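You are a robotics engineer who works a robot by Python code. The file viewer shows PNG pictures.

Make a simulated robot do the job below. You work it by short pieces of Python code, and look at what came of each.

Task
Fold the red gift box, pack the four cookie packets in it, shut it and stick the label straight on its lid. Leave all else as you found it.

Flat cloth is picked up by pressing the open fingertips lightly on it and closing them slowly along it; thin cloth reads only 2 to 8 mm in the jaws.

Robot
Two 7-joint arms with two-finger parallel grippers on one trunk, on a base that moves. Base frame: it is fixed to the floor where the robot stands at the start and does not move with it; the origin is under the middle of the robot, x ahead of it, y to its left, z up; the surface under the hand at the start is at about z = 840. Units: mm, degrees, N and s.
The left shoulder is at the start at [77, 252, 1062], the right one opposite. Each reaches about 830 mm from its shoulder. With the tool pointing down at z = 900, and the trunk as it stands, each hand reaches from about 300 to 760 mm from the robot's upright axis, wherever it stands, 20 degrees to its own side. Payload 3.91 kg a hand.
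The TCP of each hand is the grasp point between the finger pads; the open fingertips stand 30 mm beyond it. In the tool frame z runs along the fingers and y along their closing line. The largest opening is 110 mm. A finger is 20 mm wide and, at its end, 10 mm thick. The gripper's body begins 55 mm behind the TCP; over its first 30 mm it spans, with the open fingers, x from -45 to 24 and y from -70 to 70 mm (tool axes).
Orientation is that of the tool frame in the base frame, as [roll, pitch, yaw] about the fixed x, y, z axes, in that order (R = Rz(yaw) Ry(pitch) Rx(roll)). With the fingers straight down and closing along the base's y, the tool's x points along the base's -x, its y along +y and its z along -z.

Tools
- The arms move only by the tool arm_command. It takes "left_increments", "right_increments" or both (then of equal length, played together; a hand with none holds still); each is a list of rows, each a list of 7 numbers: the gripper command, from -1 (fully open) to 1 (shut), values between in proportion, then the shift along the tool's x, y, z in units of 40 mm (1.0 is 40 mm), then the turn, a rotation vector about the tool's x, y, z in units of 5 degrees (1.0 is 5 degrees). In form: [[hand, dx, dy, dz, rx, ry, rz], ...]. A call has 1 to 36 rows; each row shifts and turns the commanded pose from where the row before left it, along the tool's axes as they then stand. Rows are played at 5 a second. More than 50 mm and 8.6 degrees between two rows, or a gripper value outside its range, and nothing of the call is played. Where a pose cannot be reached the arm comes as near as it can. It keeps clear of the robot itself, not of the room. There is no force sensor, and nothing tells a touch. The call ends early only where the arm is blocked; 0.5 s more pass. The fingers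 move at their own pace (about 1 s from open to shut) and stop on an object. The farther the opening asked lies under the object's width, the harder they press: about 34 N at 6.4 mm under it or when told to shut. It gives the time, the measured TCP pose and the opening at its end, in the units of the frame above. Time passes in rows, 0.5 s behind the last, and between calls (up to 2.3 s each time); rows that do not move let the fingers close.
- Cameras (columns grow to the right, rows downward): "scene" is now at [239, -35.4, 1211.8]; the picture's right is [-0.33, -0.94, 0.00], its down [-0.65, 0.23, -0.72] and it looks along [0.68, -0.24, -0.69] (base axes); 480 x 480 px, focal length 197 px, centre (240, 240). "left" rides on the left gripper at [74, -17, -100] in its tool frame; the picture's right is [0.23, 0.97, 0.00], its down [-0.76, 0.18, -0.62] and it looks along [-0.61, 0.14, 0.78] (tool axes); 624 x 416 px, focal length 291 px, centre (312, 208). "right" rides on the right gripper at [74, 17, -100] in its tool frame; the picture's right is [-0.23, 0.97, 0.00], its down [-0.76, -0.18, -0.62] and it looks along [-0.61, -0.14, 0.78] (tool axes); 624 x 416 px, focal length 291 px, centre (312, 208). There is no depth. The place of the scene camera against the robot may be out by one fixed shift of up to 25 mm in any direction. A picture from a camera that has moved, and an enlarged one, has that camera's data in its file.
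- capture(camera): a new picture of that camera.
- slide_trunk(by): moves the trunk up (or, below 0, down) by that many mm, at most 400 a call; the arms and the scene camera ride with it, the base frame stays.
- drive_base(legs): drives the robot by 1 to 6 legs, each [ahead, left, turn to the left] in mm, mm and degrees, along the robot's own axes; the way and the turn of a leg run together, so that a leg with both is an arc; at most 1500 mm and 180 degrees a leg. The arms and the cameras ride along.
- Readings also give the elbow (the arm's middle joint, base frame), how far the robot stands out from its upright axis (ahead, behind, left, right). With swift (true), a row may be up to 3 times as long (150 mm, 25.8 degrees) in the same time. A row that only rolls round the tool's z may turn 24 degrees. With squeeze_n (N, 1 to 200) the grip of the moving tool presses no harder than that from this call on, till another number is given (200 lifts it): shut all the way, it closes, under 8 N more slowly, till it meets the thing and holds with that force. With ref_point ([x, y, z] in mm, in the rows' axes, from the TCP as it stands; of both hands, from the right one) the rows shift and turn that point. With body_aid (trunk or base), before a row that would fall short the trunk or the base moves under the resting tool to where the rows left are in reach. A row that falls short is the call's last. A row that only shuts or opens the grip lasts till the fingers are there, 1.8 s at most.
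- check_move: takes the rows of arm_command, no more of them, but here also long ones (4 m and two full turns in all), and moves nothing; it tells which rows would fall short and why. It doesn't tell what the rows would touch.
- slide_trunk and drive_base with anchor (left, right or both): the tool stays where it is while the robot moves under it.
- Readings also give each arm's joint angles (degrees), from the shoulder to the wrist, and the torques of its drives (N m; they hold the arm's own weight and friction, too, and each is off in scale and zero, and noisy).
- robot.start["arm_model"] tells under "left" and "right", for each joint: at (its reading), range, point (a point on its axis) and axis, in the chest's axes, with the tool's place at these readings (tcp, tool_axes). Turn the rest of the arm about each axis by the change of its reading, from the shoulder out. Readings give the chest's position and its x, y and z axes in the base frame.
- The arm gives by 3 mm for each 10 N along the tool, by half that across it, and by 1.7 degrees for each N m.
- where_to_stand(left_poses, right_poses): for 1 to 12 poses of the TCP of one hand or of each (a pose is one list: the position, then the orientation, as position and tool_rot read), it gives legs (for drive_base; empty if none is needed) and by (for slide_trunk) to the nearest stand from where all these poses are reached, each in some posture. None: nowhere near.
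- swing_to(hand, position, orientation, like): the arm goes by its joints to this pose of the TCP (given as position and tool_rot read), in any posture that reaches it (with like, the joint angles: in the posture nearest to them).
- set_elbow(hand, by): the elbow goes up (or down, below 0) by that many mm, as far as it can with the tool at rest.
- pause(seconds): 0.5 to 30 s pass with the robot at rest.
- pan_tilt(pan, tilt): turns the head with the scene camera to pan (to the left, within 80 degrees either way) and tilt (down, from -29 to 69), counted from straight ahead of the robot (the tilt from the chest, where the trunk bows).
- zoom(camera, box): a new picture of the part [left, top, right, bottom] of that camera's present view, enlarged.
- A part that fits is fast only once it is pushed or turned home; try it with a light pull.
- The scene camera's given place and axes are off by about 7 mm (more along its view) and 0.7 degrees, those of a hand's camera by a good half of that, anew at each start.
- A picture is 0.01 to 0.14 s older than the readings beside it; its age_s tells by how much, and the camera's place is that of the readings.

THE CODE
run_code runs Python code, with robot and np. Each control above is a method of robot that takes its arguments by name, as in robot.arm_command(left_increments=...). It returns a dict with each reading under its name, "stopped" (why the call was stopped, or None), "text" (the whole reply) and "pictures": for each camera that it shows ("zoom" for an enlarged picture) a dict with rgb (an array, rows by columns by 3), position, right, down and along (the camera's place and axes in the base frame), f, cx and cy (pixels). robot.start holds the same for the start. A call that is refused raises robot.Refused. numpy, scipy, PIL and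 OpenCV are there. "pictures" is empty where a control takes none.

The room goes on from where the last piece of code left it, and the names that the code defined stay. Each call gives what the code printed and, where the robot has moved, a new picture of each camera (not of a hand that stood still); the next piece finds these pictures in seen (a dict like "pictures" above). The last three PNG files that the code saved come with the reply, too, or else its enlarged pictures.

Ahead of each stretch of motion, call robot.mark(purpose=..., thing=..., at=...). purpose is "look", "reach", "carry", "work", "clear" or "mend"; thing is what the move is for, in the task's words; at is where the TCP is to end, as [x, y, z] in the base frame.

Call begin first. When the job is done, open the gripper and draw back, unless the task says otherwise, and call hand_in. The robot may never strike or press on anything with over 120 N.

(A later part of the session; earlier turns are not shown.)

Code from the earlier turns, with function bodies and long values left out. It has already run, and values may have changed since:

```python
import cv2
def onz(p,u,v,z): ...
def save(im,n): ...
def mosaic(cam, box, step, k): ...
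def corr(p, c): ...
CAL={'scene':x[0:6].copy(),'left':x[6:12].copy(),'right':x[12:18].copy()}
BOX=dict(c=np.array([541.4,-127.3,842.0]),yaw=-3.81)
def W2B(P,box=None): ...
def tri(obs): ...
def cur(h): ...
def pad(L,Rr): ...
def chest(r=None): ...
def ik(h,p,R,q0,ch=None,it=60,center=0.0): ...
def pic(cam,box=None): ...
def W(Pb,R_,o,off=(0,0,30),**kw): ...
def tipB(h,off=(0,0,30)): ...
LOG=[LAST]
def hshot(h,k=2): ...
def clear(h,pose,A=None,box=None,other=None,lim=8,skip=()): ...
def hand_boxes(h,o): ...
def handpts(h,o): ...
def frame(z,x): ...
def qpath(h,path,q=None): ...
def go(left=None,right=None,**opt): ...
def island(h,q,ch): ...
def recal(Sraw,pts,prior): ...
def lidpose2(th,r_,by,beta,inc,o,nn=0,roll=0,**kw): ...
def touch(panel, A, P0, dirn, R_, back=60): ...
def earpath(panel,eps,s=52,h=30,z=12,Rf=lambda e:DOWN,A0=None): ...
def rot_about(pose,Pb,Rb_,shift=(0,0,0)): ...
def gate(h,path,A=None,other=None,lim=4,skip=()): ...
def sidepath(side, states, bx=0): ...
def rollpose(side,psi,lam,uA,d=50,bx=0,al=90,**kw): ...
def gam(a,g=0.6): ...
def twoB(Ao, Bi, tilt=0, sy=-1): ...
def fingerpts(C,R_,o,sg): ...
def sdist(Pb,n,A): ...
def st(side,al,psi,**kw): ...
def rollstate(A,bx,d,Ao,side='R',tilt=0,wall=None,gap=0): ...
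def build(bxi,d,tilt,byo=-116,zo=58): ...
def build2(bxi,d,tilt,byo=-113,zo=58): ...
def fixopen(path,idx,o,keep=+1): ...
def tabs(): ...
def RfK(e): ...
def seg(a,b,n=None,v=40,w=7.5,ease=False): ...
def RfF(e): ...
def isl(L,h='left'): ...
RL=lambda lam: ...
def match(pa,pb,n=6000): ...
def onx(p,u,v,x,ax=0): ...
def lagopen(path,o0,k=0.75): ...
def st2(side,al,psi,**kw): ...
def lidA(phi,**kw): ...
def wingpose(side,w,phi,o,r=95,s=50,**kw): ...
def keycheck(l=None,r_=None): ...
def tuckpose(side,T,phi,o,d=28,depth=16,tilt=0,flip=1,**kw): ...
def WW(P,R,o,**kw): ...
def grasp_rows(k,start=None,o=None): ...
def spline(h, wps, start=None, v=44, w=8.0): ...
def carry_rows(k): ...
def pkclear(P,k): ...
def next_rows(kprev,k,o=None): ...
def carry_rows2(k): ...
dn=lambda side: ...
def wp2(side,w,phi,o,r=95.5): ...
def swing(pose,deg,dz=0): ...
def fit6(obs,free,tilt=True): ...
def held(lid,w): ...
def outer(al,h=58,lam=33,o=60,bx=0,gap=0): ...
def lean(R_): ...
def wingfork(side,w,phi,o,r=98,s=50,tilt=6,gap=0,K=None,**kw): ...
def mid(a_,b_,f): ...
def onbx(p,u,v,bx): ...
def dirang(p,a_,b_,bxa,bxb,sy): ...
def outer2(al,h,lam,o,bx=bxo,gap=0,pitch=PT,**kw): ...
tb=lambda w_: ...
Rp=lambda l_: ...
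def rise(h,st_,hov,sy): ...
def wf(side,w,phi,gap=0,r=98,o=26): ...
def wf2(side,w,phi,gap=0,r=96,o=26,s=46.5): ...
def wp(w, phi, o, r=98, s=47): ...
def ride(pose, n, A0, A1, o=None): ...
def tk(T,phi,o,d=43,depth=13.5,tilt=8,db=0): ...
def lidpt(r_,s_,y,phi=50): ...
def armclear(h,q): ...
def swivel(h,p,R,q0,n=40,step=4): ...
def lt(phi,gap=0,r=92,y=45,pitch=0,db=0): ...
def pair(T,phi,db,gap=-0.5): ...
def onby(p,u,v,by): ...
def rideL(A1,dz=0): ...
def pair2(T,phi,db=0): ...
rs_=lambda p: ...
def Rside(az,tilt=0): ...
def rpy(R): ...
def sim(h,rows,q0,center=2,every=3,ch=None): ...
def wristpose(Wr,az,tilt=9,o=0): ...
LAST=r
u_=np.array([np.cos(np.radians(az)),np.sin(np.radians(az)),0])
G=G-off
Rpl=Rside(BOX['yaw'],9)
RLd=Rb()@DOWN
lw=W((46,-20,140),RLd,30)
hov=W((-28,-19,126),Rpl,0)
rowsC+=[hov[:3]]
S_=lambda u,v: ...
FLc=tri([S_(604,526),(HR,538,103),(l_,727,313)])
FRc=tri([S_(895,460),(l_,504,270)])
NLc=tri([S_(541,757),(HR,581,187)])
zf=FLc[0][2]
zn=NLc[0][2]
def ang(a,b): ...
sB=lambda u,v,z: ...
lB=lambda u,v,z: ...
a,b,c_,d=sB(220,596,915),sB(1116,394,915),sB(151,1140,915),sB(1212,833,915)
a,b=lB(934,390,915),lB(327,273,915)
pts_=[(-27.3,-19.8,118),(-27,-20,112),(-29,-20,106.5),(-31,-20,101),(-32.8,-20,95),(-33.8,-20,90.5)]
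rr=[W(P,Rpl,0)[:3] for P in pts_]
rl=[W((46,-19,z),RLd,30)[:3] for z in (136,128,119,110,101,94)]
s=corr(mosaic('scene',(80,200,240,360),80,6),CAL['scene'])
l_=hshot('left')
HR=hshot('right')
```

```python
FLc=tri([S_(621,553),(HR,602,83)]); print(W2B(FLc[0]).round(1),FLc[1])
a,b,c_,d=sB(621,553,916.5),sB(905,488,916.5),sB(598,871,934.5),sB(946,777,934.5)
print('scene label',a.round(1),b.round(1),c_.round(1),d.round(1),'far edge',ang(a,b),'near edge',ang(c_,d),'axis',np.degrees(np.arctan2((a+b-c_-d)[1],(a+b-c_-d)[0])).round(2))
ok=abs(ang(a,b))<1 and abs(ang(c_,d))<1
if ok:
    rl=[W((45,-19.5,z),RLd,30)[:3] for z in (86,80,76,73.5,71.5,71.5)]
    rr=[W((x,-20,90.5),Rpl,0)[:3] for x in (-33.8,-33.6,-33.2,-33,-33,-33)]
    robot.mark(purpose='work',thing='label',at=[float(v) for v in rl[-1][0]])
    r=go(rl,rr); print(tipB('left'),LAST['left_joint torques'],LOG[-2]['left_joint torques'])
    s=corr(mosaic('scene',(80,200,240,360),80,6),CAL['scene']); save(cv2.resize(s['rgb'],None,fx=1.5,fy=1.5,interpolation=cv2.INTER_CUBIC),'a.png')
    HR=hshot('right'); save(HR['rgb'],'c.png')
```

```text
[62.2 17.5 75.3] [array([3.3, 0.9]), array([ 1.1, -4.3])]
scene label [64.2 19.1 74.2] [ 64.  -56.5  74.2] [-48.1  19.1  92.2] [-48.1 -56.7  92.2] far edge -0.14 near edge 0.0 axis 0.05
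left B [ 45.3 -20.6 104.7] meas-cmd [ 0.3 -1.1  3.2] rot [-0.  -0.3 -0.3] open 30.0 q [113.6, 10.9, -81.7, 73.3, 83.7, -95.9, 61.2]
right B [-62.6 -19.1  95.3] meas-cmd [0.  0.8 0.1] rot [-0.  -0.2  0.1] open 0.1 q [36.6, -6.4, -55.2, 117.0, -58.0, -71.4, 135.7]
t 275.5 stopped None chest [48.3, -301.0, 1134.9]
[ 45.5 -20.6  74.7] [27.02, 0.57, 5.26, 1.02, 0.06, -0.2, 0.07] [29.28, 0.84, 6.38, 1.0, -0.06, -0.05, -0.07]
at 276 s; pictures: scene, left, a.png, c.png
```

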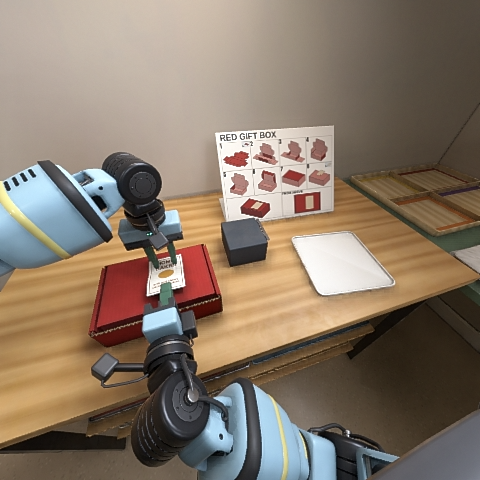

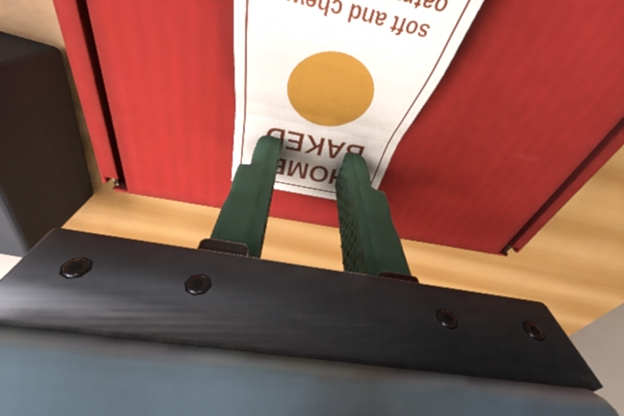

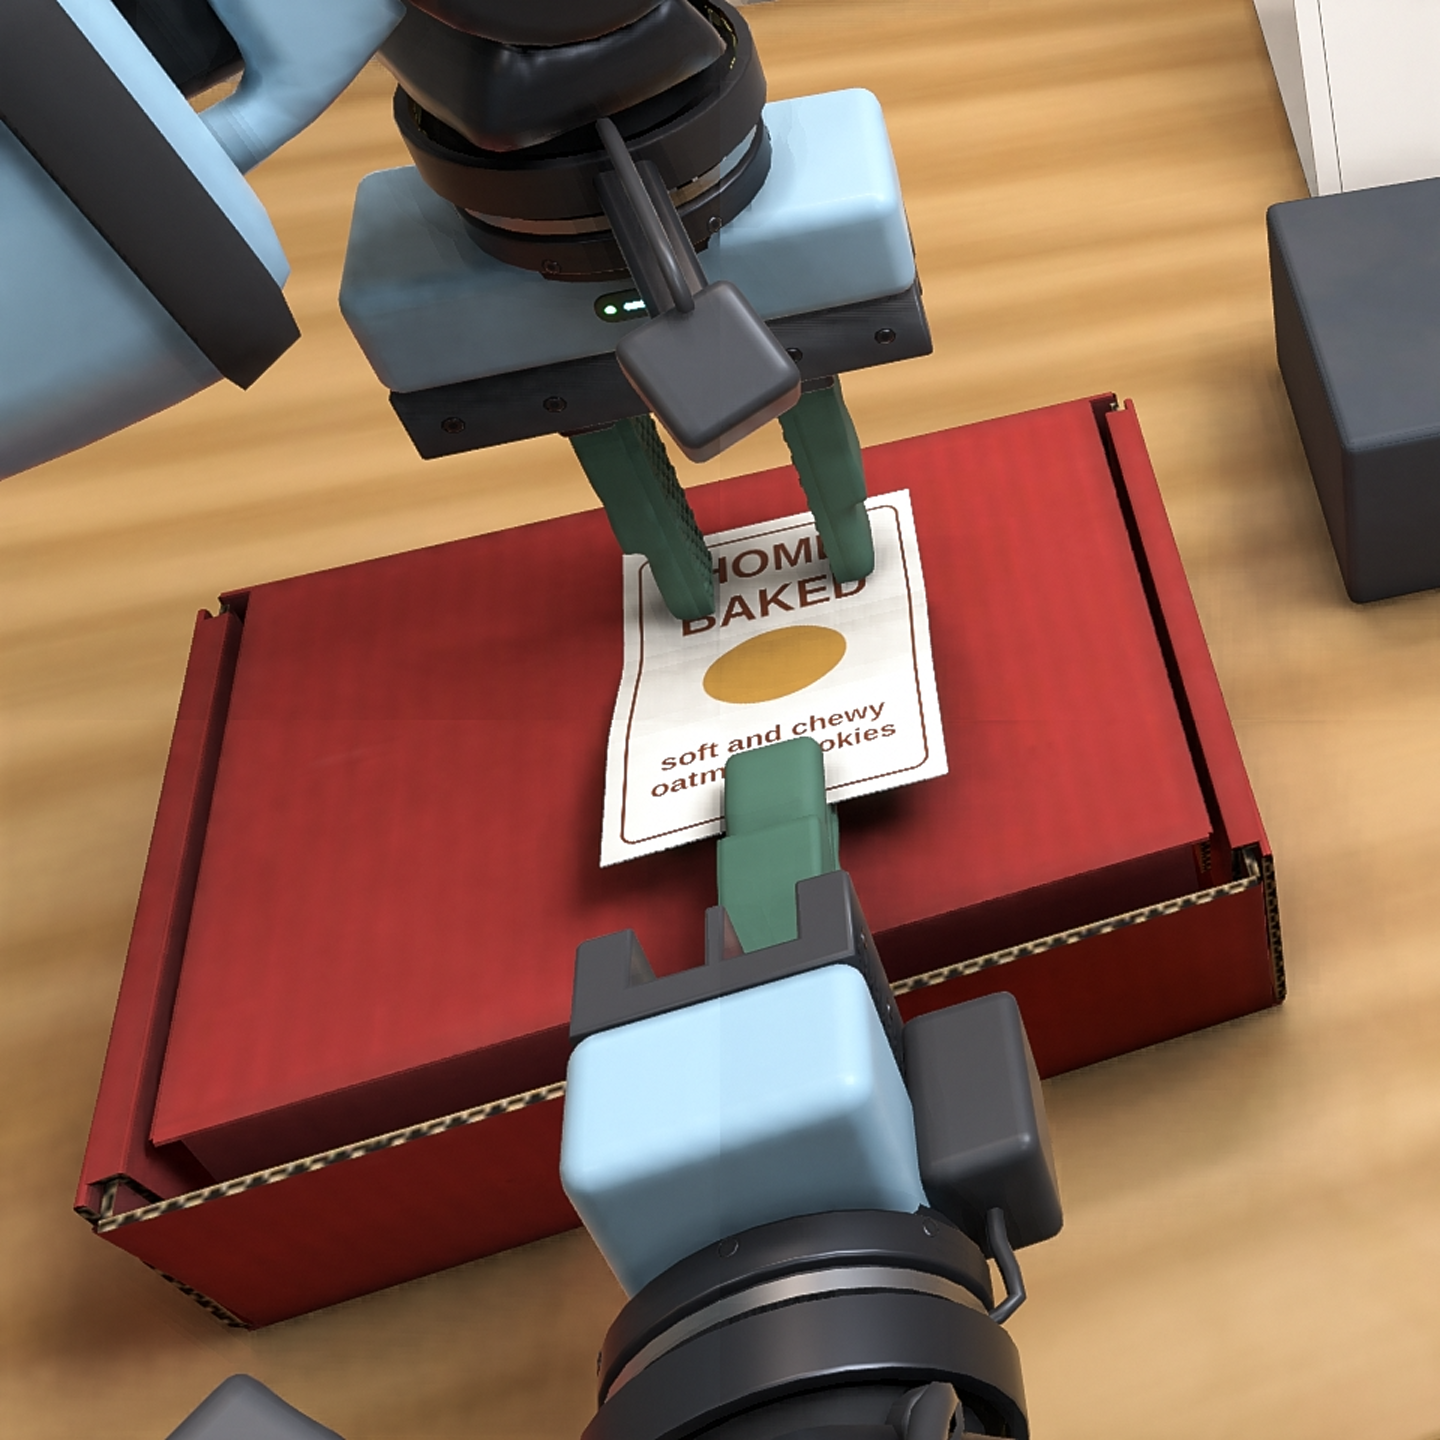

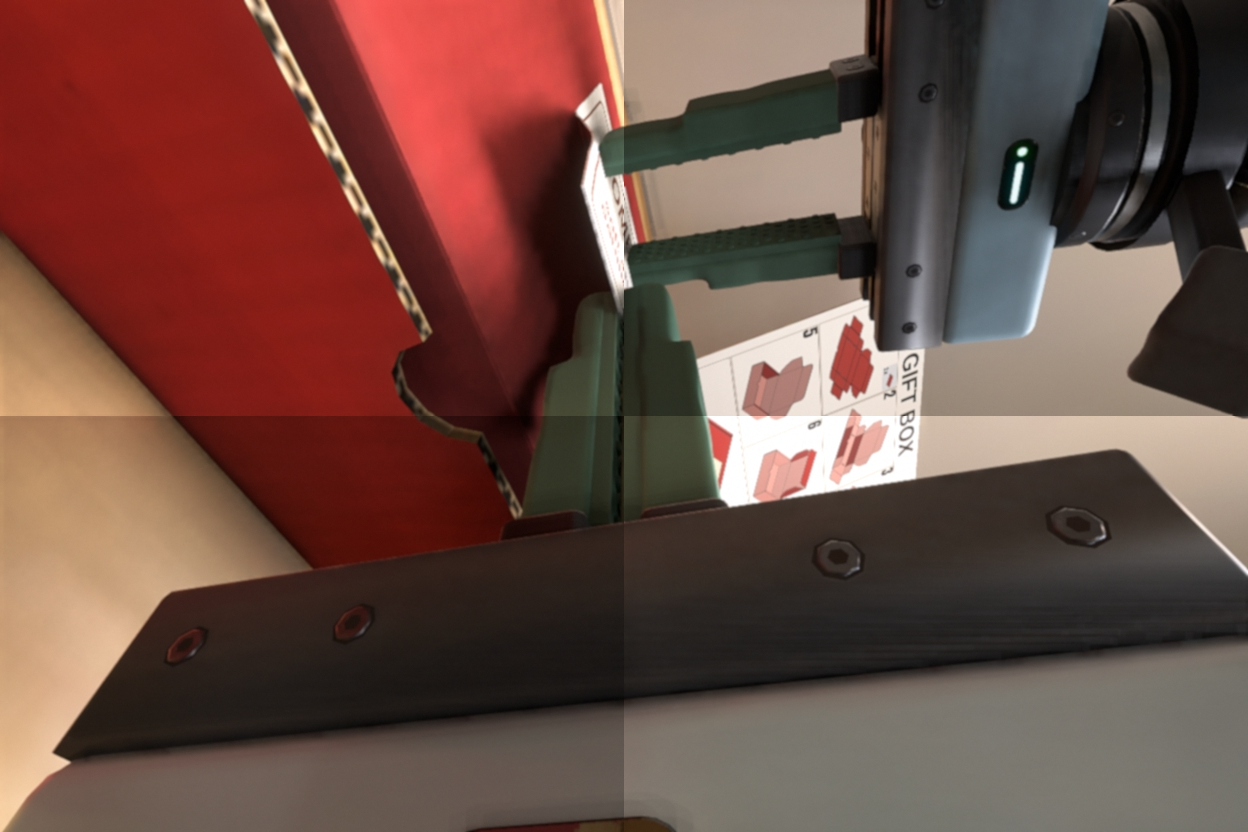

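```python
rr=[W(P,Rpl,o_)[:3] for P,o_ in [((-33,-20,91.5),7),((-36,-20,92),8),((-45,-20,92.5),8),((-58,-20,94),8),((-72,-22,98),10)]]
for b_ in rr:
    c1=clear('right',b_,A=lidA(-0.8),lim=4)
    if c1: print(tb(b_),c1)
robot.mark(purpose='clear',thing='label',at=[float(v) for v in rr[-1][0]])
r=go(right=rr); print(LAST['right_elbow'])
s=corr(mosaic('scene',(80,200,240,360),80,6),CAL['scene']); save(cv2.resize(s['rgb'],None,fx=1.5,fy=1.5,interpolation=cv2.INTER_CUBIC),'a.png')
HR=hshot('right'); save(HR['rgb'],'c.png')
```

```text
left B [ 45.3 -20.5 104.7] meas-cmd [ 0.3 -1.   3.2] rot [-0.1 -0.3 -0.3] open 29.8 q [113.6, 10.9, -81.7, 73.3, 83.7, -95.9, 61.1]
right B [-101.7  -21.1  103. ] meas-cmd [-0.1  0.8  0.3] rot [ 0.1 -0.  -0.1] open 10.1 q [32.7, -6.2, -59.6, 122.0, -62.4, -74.6, 134.4]
t 277.7 stopped None chest [48.2, -301.0, 1135.3]
[109.0, -494.0, 802.6]
at 278 s; pictures: scene, right, a.png, c.png
```

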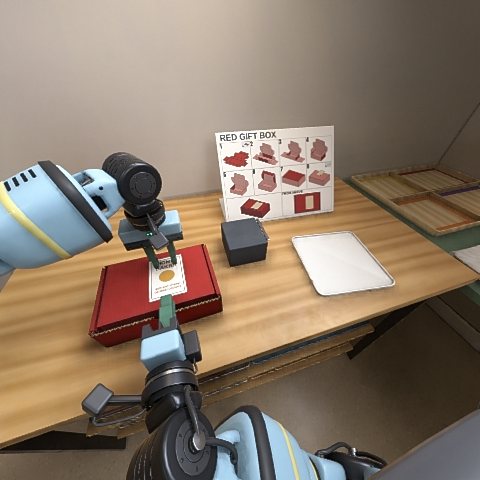

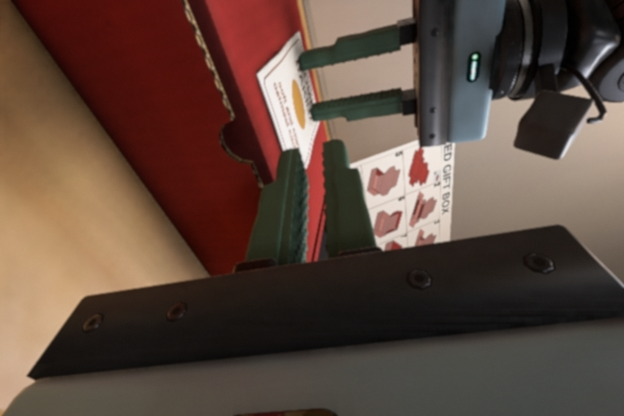

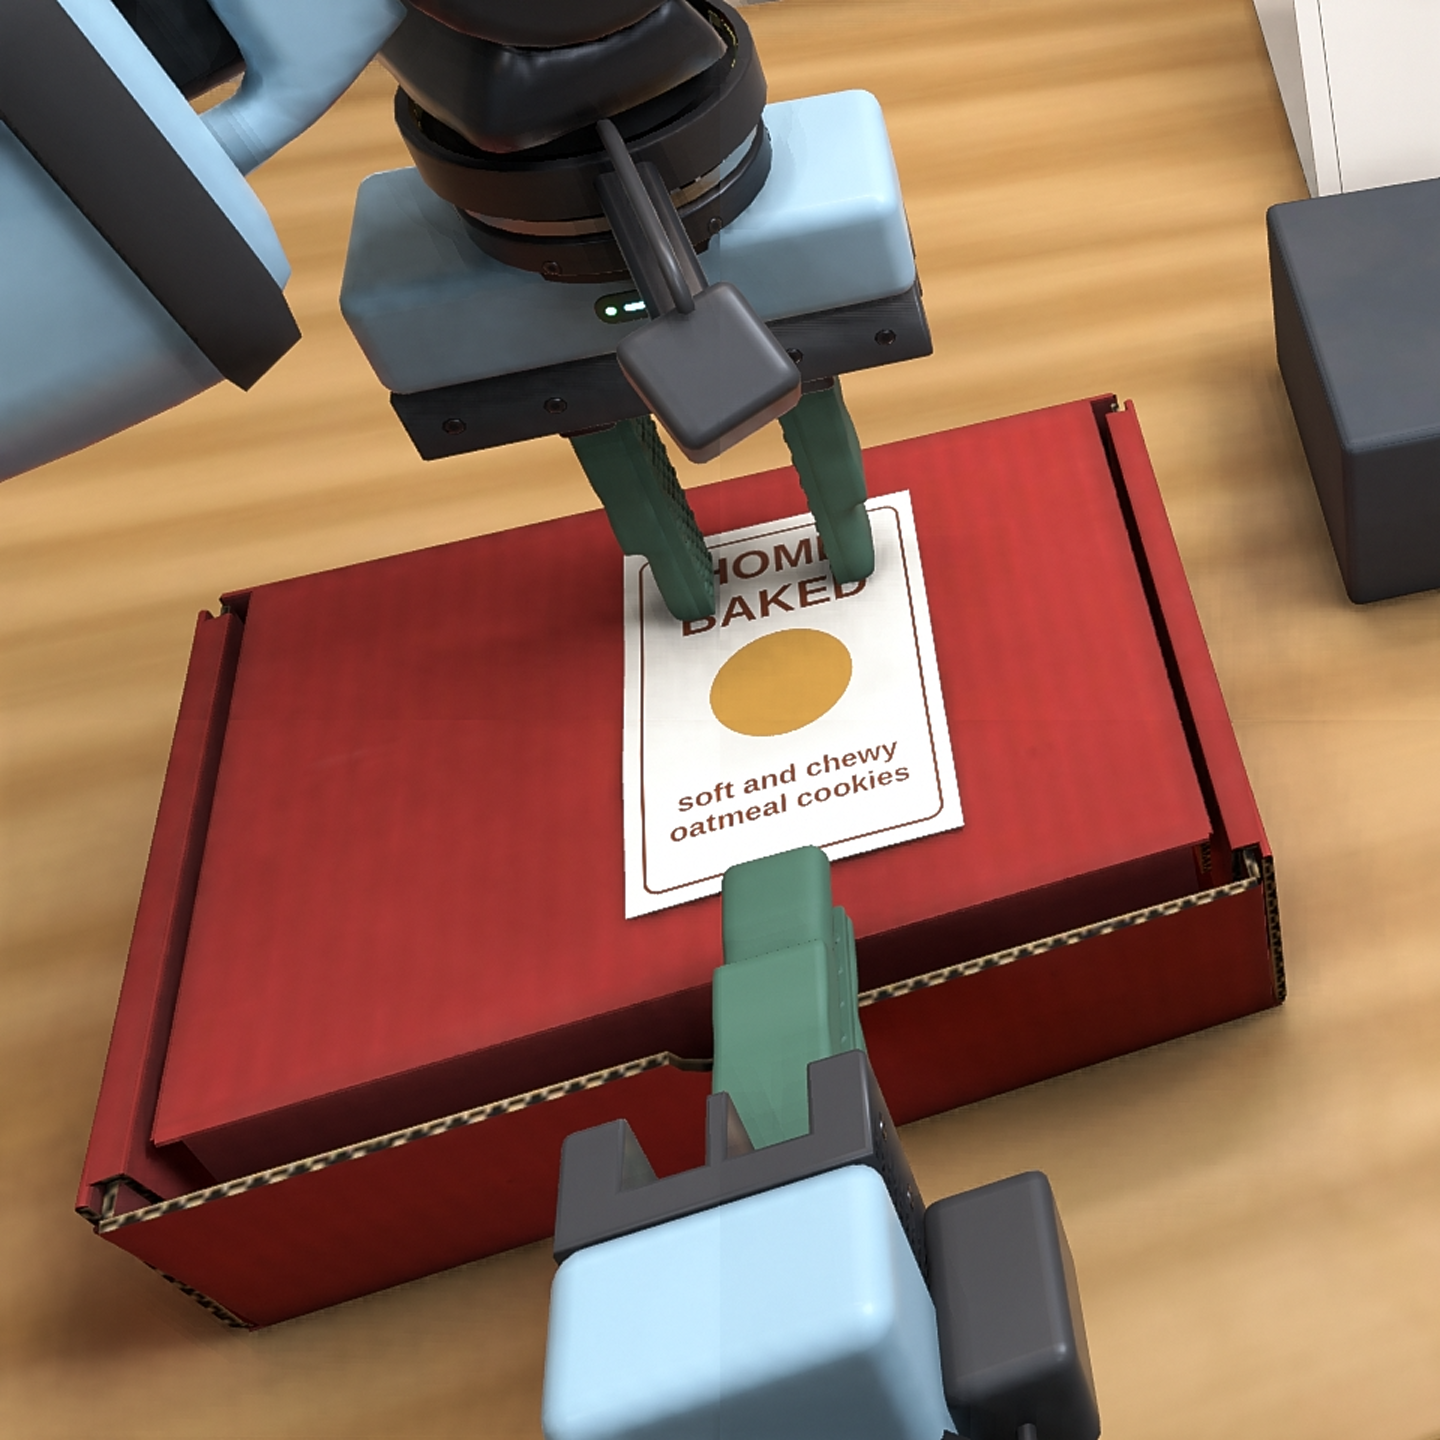

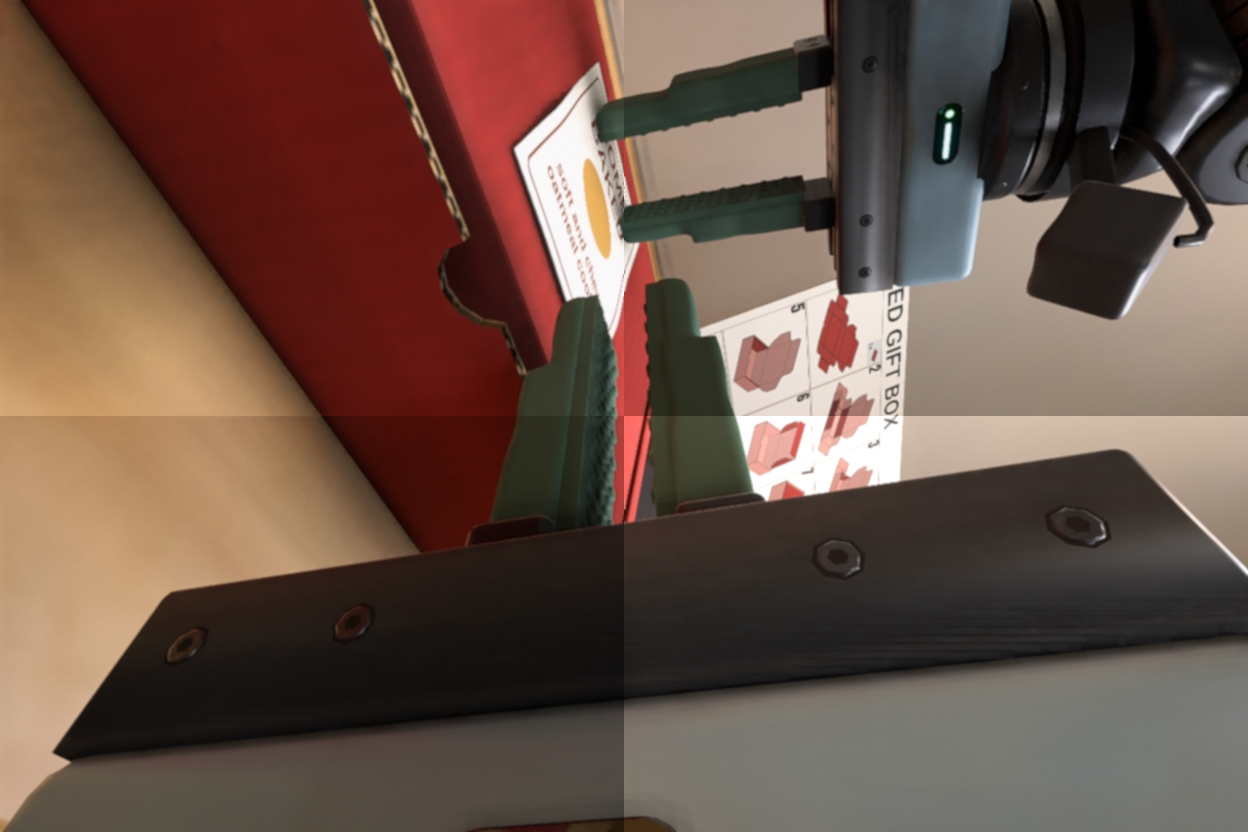

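```python
def dab(x,zt): return [W((x,-19.5,z),RLd,30)[:3] for z in (zt+3,zt-1,zt-3.8,zt-3.8,zt-3.8)]
rl=[W((45,-19.5,77),RLd,30)[:3],W((36,-19.5,84),RLd,30)[:3],W((14,-19.5,83),RLd,30)[:3]]+dab(7,74.3)
rl+=[W((7,-19.5,77),RLd,30)[:3],W((-2,-19.5,84),RLd,30)[:3],W((-25,-19.5,84),RLd,30)[:3]]+dab(-32,73.8)
rest=W((-105,-150,160),Rside(22,9),110)
rr=spline('right',[W((-88,-55,118),Rside(5,9),25),W((-100,-110,145),Rside(15,9),70),rest],v=22,w=4)
print(len(rl),len(rr)); o2=sim('right',rr,np.array(LAST['right_joint angles']),every=2)
rlp,rrp=pad(rl,rr)
for a_,b_ in zip(rlp,rrp):
    c1=clear('right',b_,A=lidA(-0.8),other=a_,lim=10)
    if c1: print(tb(b_),c1)
keycheck(rl,rr)
```

```text
16 8
0 [ 444. -287.  949.] [ 32.  -4. -59. 128. -59. -74. 131.] e0.0 m16 tab 180 tray 295 [ 104. -507.  797.] [ 227. -294.  984.]
2 [ 433. -317.  967.] [ 30.   2. -56. 138. -50. -73. 124.] e0.0 m6 tab 193 tray 283 [  99. -539.  794.] [ 217. -344. 1001.]
4 [ 426. -350.  983.] [ 30.   9. -50. 144. -37. -73. 118.] e23.5 m0 tab 192 tray 259 [ 100. -580.  795.] [ 222. -391. 1006.]
6 [ 421. -383.  996.] [ 29.  18. -41. 144. -21. -71. 116.] e89.2 m0 tab 171 tray 225 [  97. -638.  804.] [ 248. -440.  987.]
7 [ 419. -400. 1002.] [ 28.  24. -34. 144. -11. -68. 117.] e117.5 m0 tab 161 tray 204 [  91. -674.  816.] [ 260. -475.  979.]
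    right hand would fall short: row 5, 6, 7, 8 (row 5: joint 4 at its end (1 is at the shoulder); short by 14.0 mm and 2.0 degrees; the last pose is in reach with the trunk moved by 100.0 mm; with body_aid the robot looks for a place from which the rows are in reach)
at 278 s; pictures: scene
```

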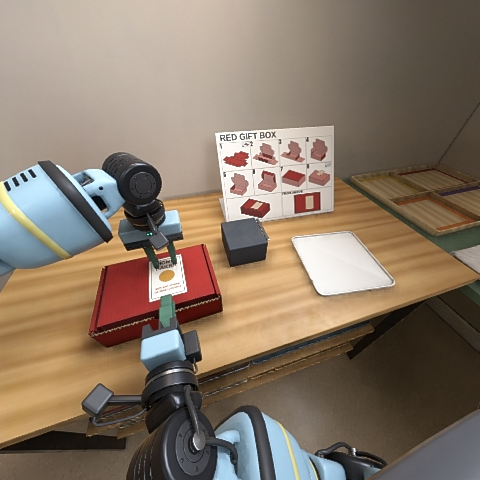

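```python
rest=W((-15,-175,170),Rside(28,9),110)
rr=spline('right',[W((-66,-60,118),Rside(6,9),20),W((-45,-120,148),Rside(16,9),60),rest],v=26,w=4.5)
print(len(rl),len(rr)); o2=sim('right',rr,np.array(LAST['right_joint angles']),every=1)
rlp,rrp=pad(rl,rr); bad=False
for a_,b_ in zip(rlp,rrp):
    c1=clear('right',b_,A=lidA(-0.8),other=a_,lim=10)
    if c1: print(tb(b_),c1)
keycheck(rl,rr)
```

```text
16 8
0 [ 455. -292.  951.] [ 33.  -3. -57. 128. -56. -73. 130.] e0.0 m16 tab 172 tray 285 [ 111. -513.  798.] [ 238. -303.  985.]
1 [ 459. -312.  961.] [ 33.   1. -53. 133. -48. -72. 125.] e0.0 m11 tab 172 tray 269 [ 116. -534.  796.] [ 243. -335.  996.]
2 [ 464. -332.  971.] [ 34.   4. -49. 138. -40. -71. 122.] e0.0 m6 tab 170 tray 250 [ 123. -555.  797.] [ 250. -367. 1006.]
3 [ 471. -351.  981.] [ 36.   8. -45. 141. -30. -71. 119.] e0.0 m3 tab 165 tray 228 [ 133. -579.  800.] [ 259. -398. 1016.]
4 [ 479. -370.  990.] [ 37.  12. -39. 143. -20. -70. 117.] e0.0 m1 tab 160 tray 207 [ 144. -606.  805.] [ 270. -429. 1025.]
5 [ 488. -389.  998.] [ 39.  18. -33. 144.  -8. -67. 116.] e3.7 m0 tab 153 tray 186 [ 154. -639.  815.] [ 285. -462. 1031.]
6 [ 498. -407. 1006.] [ 41.  24. -28. 144.   4. -64. 115.] e0.8 m0 tab 150 tray 172 [ 161. -674.  830.] [ 299. -495. 1040.]
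7 [ 509. -426. 1012.] [ 42.  30. -23. 142.  16. -59. 113.] e0.0 m2 tab 150 tray 165 [ 166. -709.  848.] [ 317. -527. 1047.]
    right hand would fall short: row 6 (row 6: joint 4 at its end (1 is at the shoulder); short by 12.0 mm and 2.0 degrees; another posture of the arm reaches the last pose; with body_aid the robot looks for a place from which the rows are in reach)
at 278 s; pictures: scene
```

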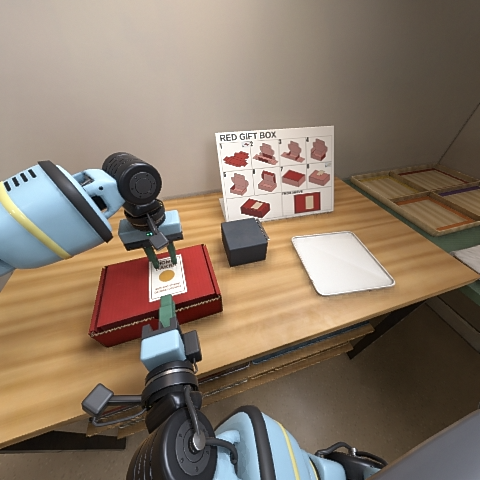

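```python
rest=wristpose((250,-325,1000),-22,-8,110)
rr=spline('right',[wristpose((240,-295,985),-5,5,20),wristpose((245,-312,993),-14,-2,60),rest],v=24,w=4.5)
print(len(rl),len(rr),tb(rest)); o2=sim('right',rr,np.array(LAST['right_joint angles']),every=1)
rlp,rrp=pad(rl,rr)
for a_,b_ in zip(rlp,rrp):
    c1=clear('right',b_,A=lidA(-0.8),other=a_,lim=14)
    if c1: print(tb(b_),c1)
keycheck(rl,rr)
```

```text
16 7 [ -72.1 -156.1  188.3]
0 [ 456. -294.  953.] [ 33.  -5. -58. 124. -64. -75. 134.] e0.0 m18 tab 170 tray 293 [ 111. -499.  799.] [ 238. -283.  980.]
1 [ 458. -314.  966.] [ 33.  -4. -57. 127. -65. -75. 133.] e0.0 m17 tab 171 tray 289 [ 112. -505.  799.] [ 240. -295.  985.]
2 [ 459. -334.  979.] [ 33.  -3. -56. 128. -69. -75. 133.] e0.0 m16 tab 172 tray 287 [ 112. -508.  798.] [ 241. -302.  988.]
3 [ 459. -353.  992.] [ 33.  -3. -55. 129. -72. -75. 134.] e0.0 m15 tab 171 tray 283 [ 114. -511.  798.] [ 243. -308.  991.]
4 [ 458. -371. 1005.] [ 33.  -3. -55. 130. -75. -76. 134.] e0.0 m14 tab 170 tray 279 [ 116. -514.  798.] [ 246. -314.  994.]
5 [ 456. -389. 1018.] [ 34.  -2. -54. 131. -78. -76. 134.] e0.0 m13 tab 169 tray 275 [ 119. -517.  798.] [ 248. -320.  997.]
6 [ 452. -407. 1031.] [ 34.  -2. -53. 131. -82. -77. 134.] e0.0 m13 tab 169 tray 271 [ 121. -520.  798.] [ 250. -325. 1000.]
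    every row is in reach
at 278 s; pictures: scene
```

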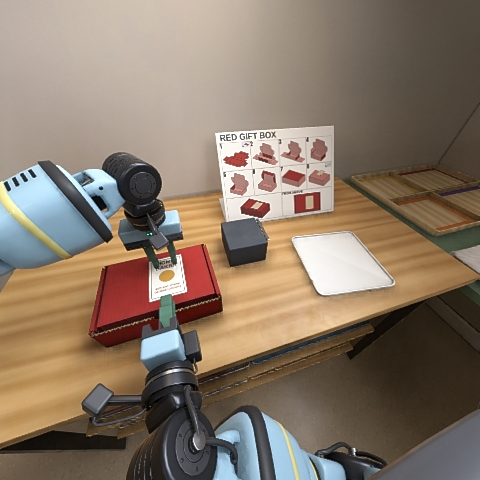

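```python
rl1=[W((45,-19.5,77),RLd,30)[:3],W((36,-19.5,84),RLd,30)[:3],W((14,-19.5,83),RLd,30)[:3]]+[W((7,-19.5,z),RLd,30)[:3] for z in (78,74,71.5,70.3)]
robot.mark(purpose='work',thing='label',at=[float(v) for v in rl1[-1][0]])
r=go(rl1,rr); print(tipB('left'),LAST['left_joint torques'])
if r and not r['stopped']:
    rl2=[W((7,-19.5,77),RLd,30)[:3],W((-2,-19.5,84),RLd,30)[:3],W((-25,-19.5,84),RLd,30)[:3]]+[W((-32,-19.5,z),RLd,30)[:3] for z in (78,74,71,69.5)]
    robot.mark(purpose='work',thing='label',at=[float(v) for v in rl2[-1][0]])
    r=go(rl2); print(tipB('left'),LAST['left_joint torques'])
s=corr(mosaic('scene',(80,200,240,360),80,6),CAL['scene']); save(cv2.resize(s['rgb'],None,fx=1.5,fy=1.5,interpolation=cv2.INTER_CUBIC),'a.png')
l_=hshot('left'); save(l_['rgb'],'b.png')
```

```text
left B [  6.9 -20.2 103.2] meas-cmd [-0.1 -0.7  2.9] rot [-0.  -0.4 -0.2] open 30.0 q [113.2, 14.5, -82.2, 84.4, 84.6, -96.1, 68.7]
right B [-100.9 -145.4  184.3] meas-cmd [-1.2 -0.2  0.2] rot [ 0.   0.  -0.2] open 110.2 q [35.6, -0.5, -54.2, 131.4, -81.3, -79.0, 134.4]
t 279.6 stopped None chest [48.1, -300.9, 1135.1]
[  7.1 -20.2  73.2] [25.23, 0.59, 5.01, 0.57, 0.0, -0.16, 0.01]
left B [-31.2 -21.1 101.4] meas-cmd [ 0.8 -1.6  1.9] rot [ 0.1 -0.4 -0.2] open 30.0 q [112.0, 16.8, -81.5, 94.1, 84.6, -97.2, 75.9]
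right B [-100.7 -145.1  184.3] meas-cmd [-1.1  0.1  0.2] rot [ 0.   0.  -0.2] open 110.2 q [35.6, -0.5, -54.2, 131.3, -81.3, -79.0, 134.5]
t 281.0 stopped None chest [48.2, -301.0, 1135.1]
[-31.  -21.   71.4] [24.59, 0.34, 5.55, 0.68, 0.04, -0.17, 0.05]
at 281 s; pictures: scene, right, left, a.png, b.png
```

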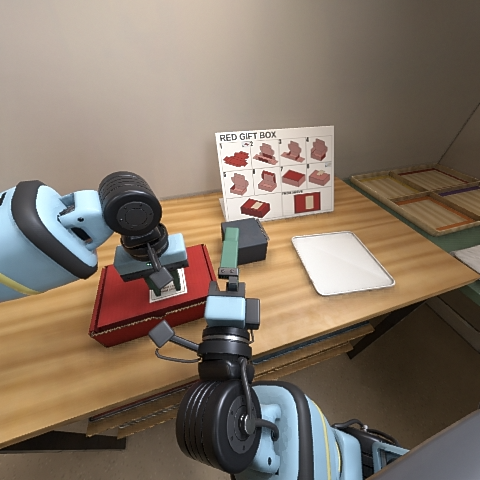

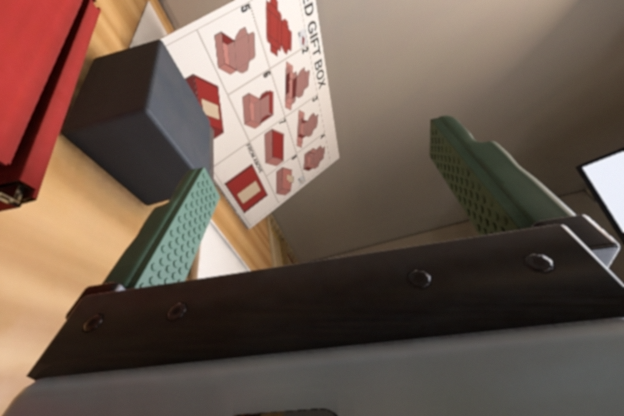

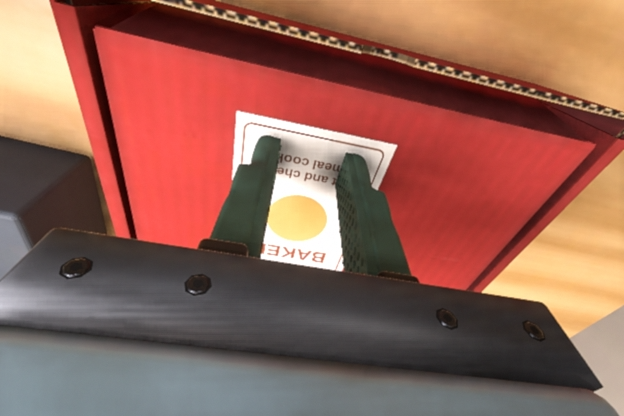

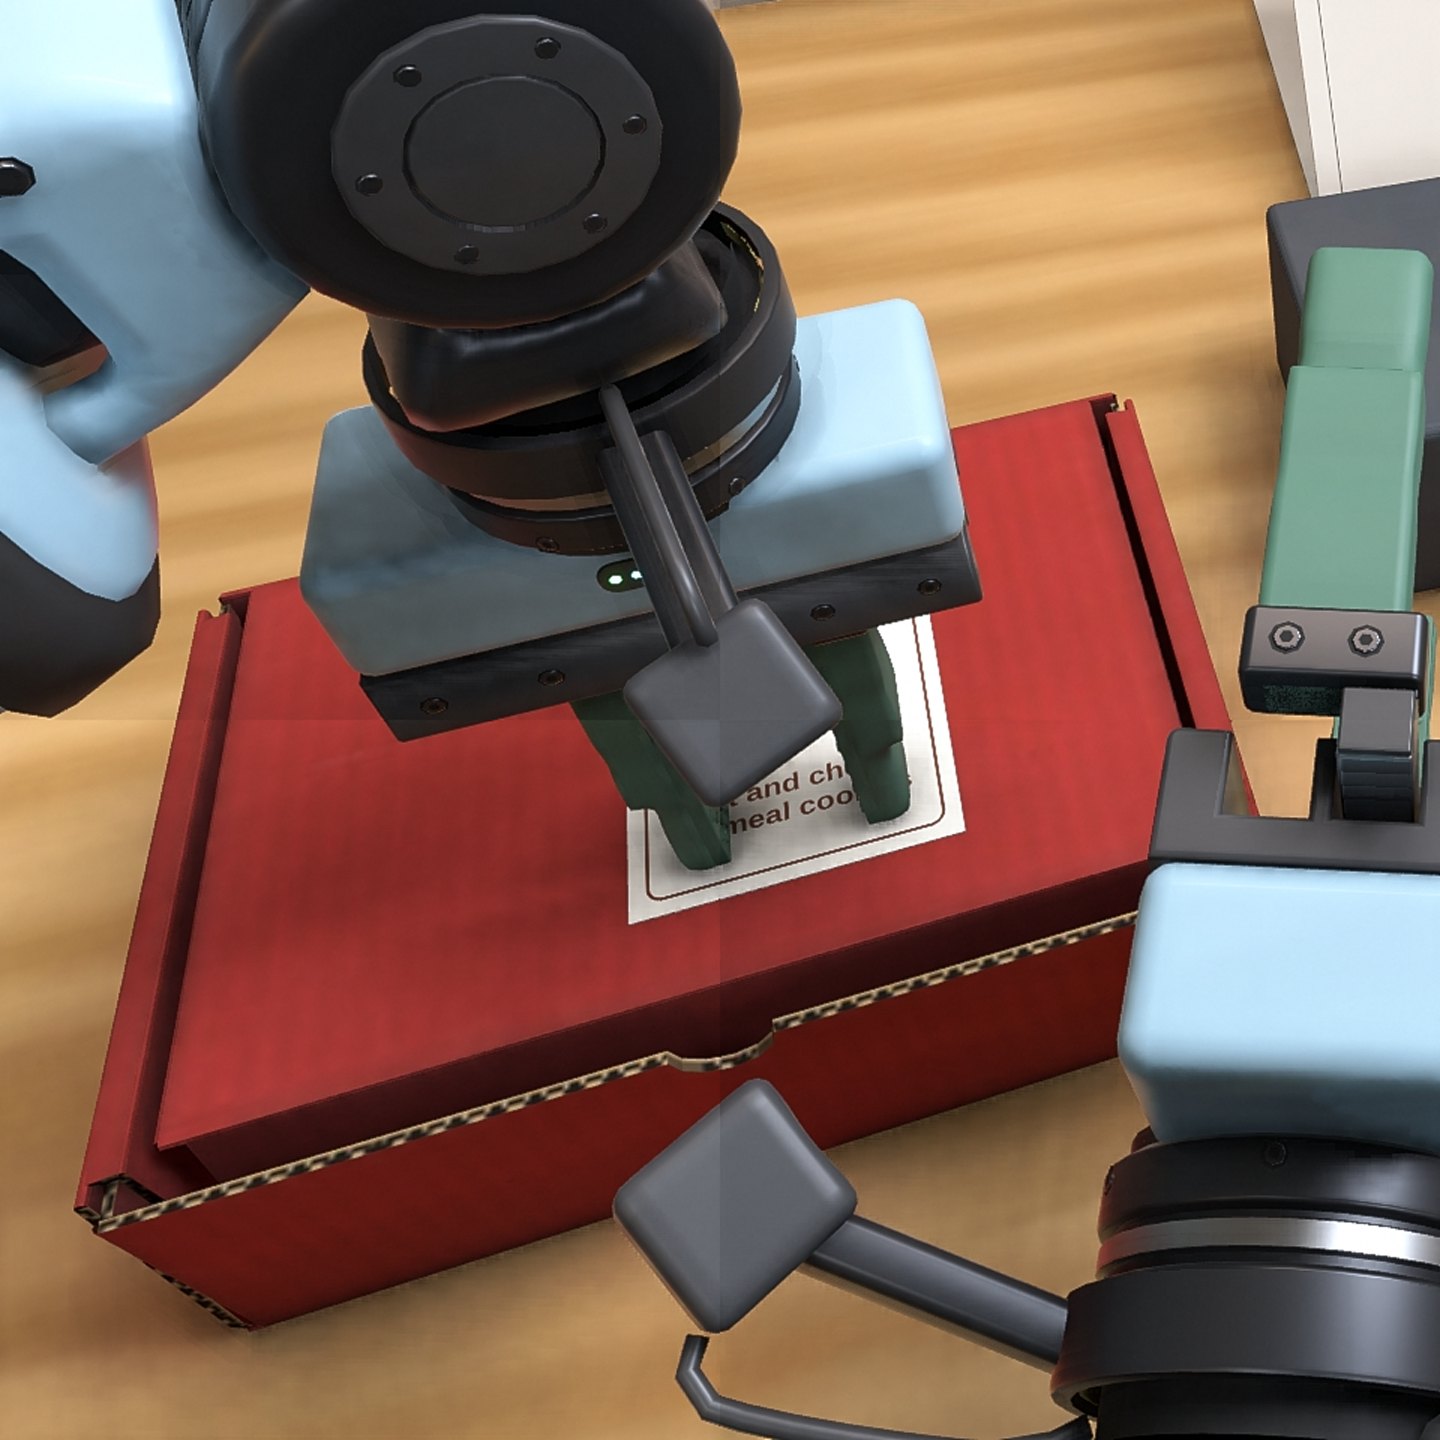

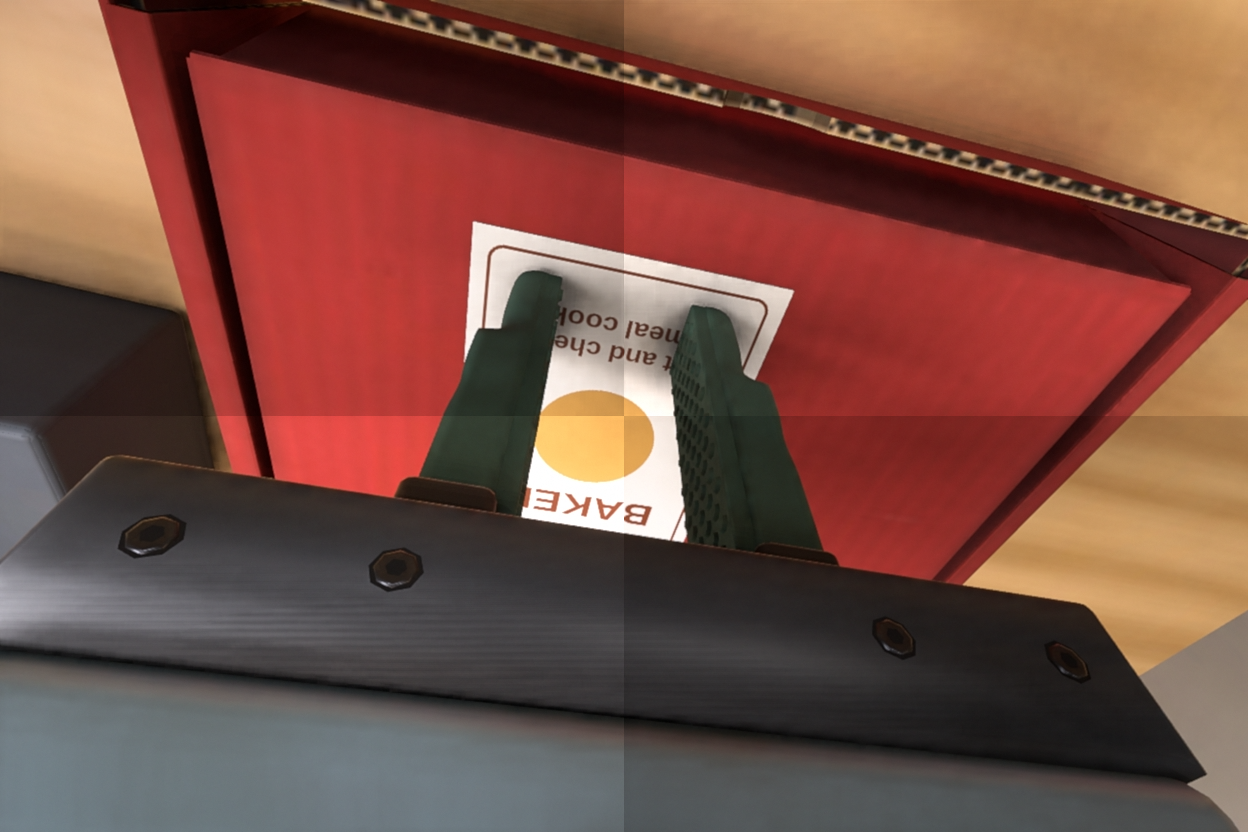

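```python
rl=[W(P,RLd,o_)[:3] for P,o_ in [((-32,-19.5,75),30),((-32,-19,86),30),((-32,-10,108),42),((-30,15,135),60),((-28,50,155),80),((-26,90,168),100),((-25,125,174),110),((-25,145,175),110)]]
q=np.array(LAST['left_joint angles'])
for w_ in rl:
    q,e,m=ik('left',w_[0],w_[1],q,it=20,center=2); print(q.round(),round(e,1),round(m),island('left',q,chest()),clear('left',w_,other=cur('right'),A=lidA(-1.5),lim=3))
keycheck(rl,None)
```

```text
[114.  17. -83.  94.  87. -96.  76.] 0.0 19 (np.float64(339.23617077224077), array([ 392.68,   20.23, 1106.54])) {}
[116.  17. -84.  94.  89. -96.  76.] 0.0 19 (np.float64(342.72607599314546), array([ 393.01,   21.  , 1119.03])) {}
[119.  19. -84.  95.  92. -96.  76.] 0.0 19 (np.float64(343.9979739539092), array([ 391.1 ,   28.88, 1136.93])) {}
[123.  22. -84.  96.  95. -97.  74.] 0.0 18 (np.float64(339.0116179861158), array([ 384.13,   49.58, 1156.65])) {}
[126.  28. -85.  98.  98. -98.  71.] 0.0 17 (np.float64(327.6518563961178), array([ 372.14,   77.82, 1171.2 ])) {}
[128.  33. -86. 100. 100. -98.  67.] 0.0 17 (np.float64(311.98769378191685), array([ 356.1 ,  108.23, 1180.35])) {}
[130.  38. -87. 101. 101. -99.  63.] 0.0 16 (np.float64(296.97365137553663), array([ 340.18,  133.14, 1184.91])) {}
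[131.  41. -88. 102. 102. -98.  61.] 0.0 17 (np.float64(288.40465956227706), array([ 330.02,  146.81, 1187.38])) {}
    every row is in reach
at 281 s; pictures: scene
```

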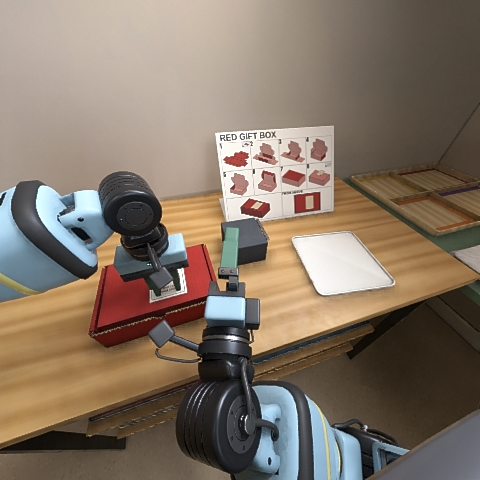

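```python
robot.mark(purpose='clear',thing='label',at=[float(v) for v in rl[-1][0]])
r=go(rl[:3])
l_=hshot('left'); save(l_['rgb'],'b.png')
z1=pic('scene',(140,270,195,325)); z2=pic('left',(200,60,420,207))
save(cv2.resize(z1['rgb'],None,fx=2.5,fy=2.5,interpolation=cv2.INTER_CUBIC),'a.png'); save(cv2.resize(z2['rgb'],None,fx=2,fy=2,interpolation=cv2.INTER_CUBIC),'c.png')
```

```text
left B [-32.6  -9.1 139. ] meas-cmd [-0.6  0.9  1. ] rot [ 0.1 -0.4 -0.2] open 41.9 q [115.6, 18.3, -79.8, 94.9, 88.4, -99.7, 75.7]
right B [-100.9 -145.   184.2] meas-cmd [-1.2  0.2  0.1] rot [ 0.   0.  -0.2] open 110.2 q [35.6, -0.5, -54.2, 131.4, -81.3, -79.0, 134.4]
t 282.1 stopped None chest [48.5, -300.9, 1135.0]
at 282 s; pictures: scene, left, b.png, a.png, c.png
```

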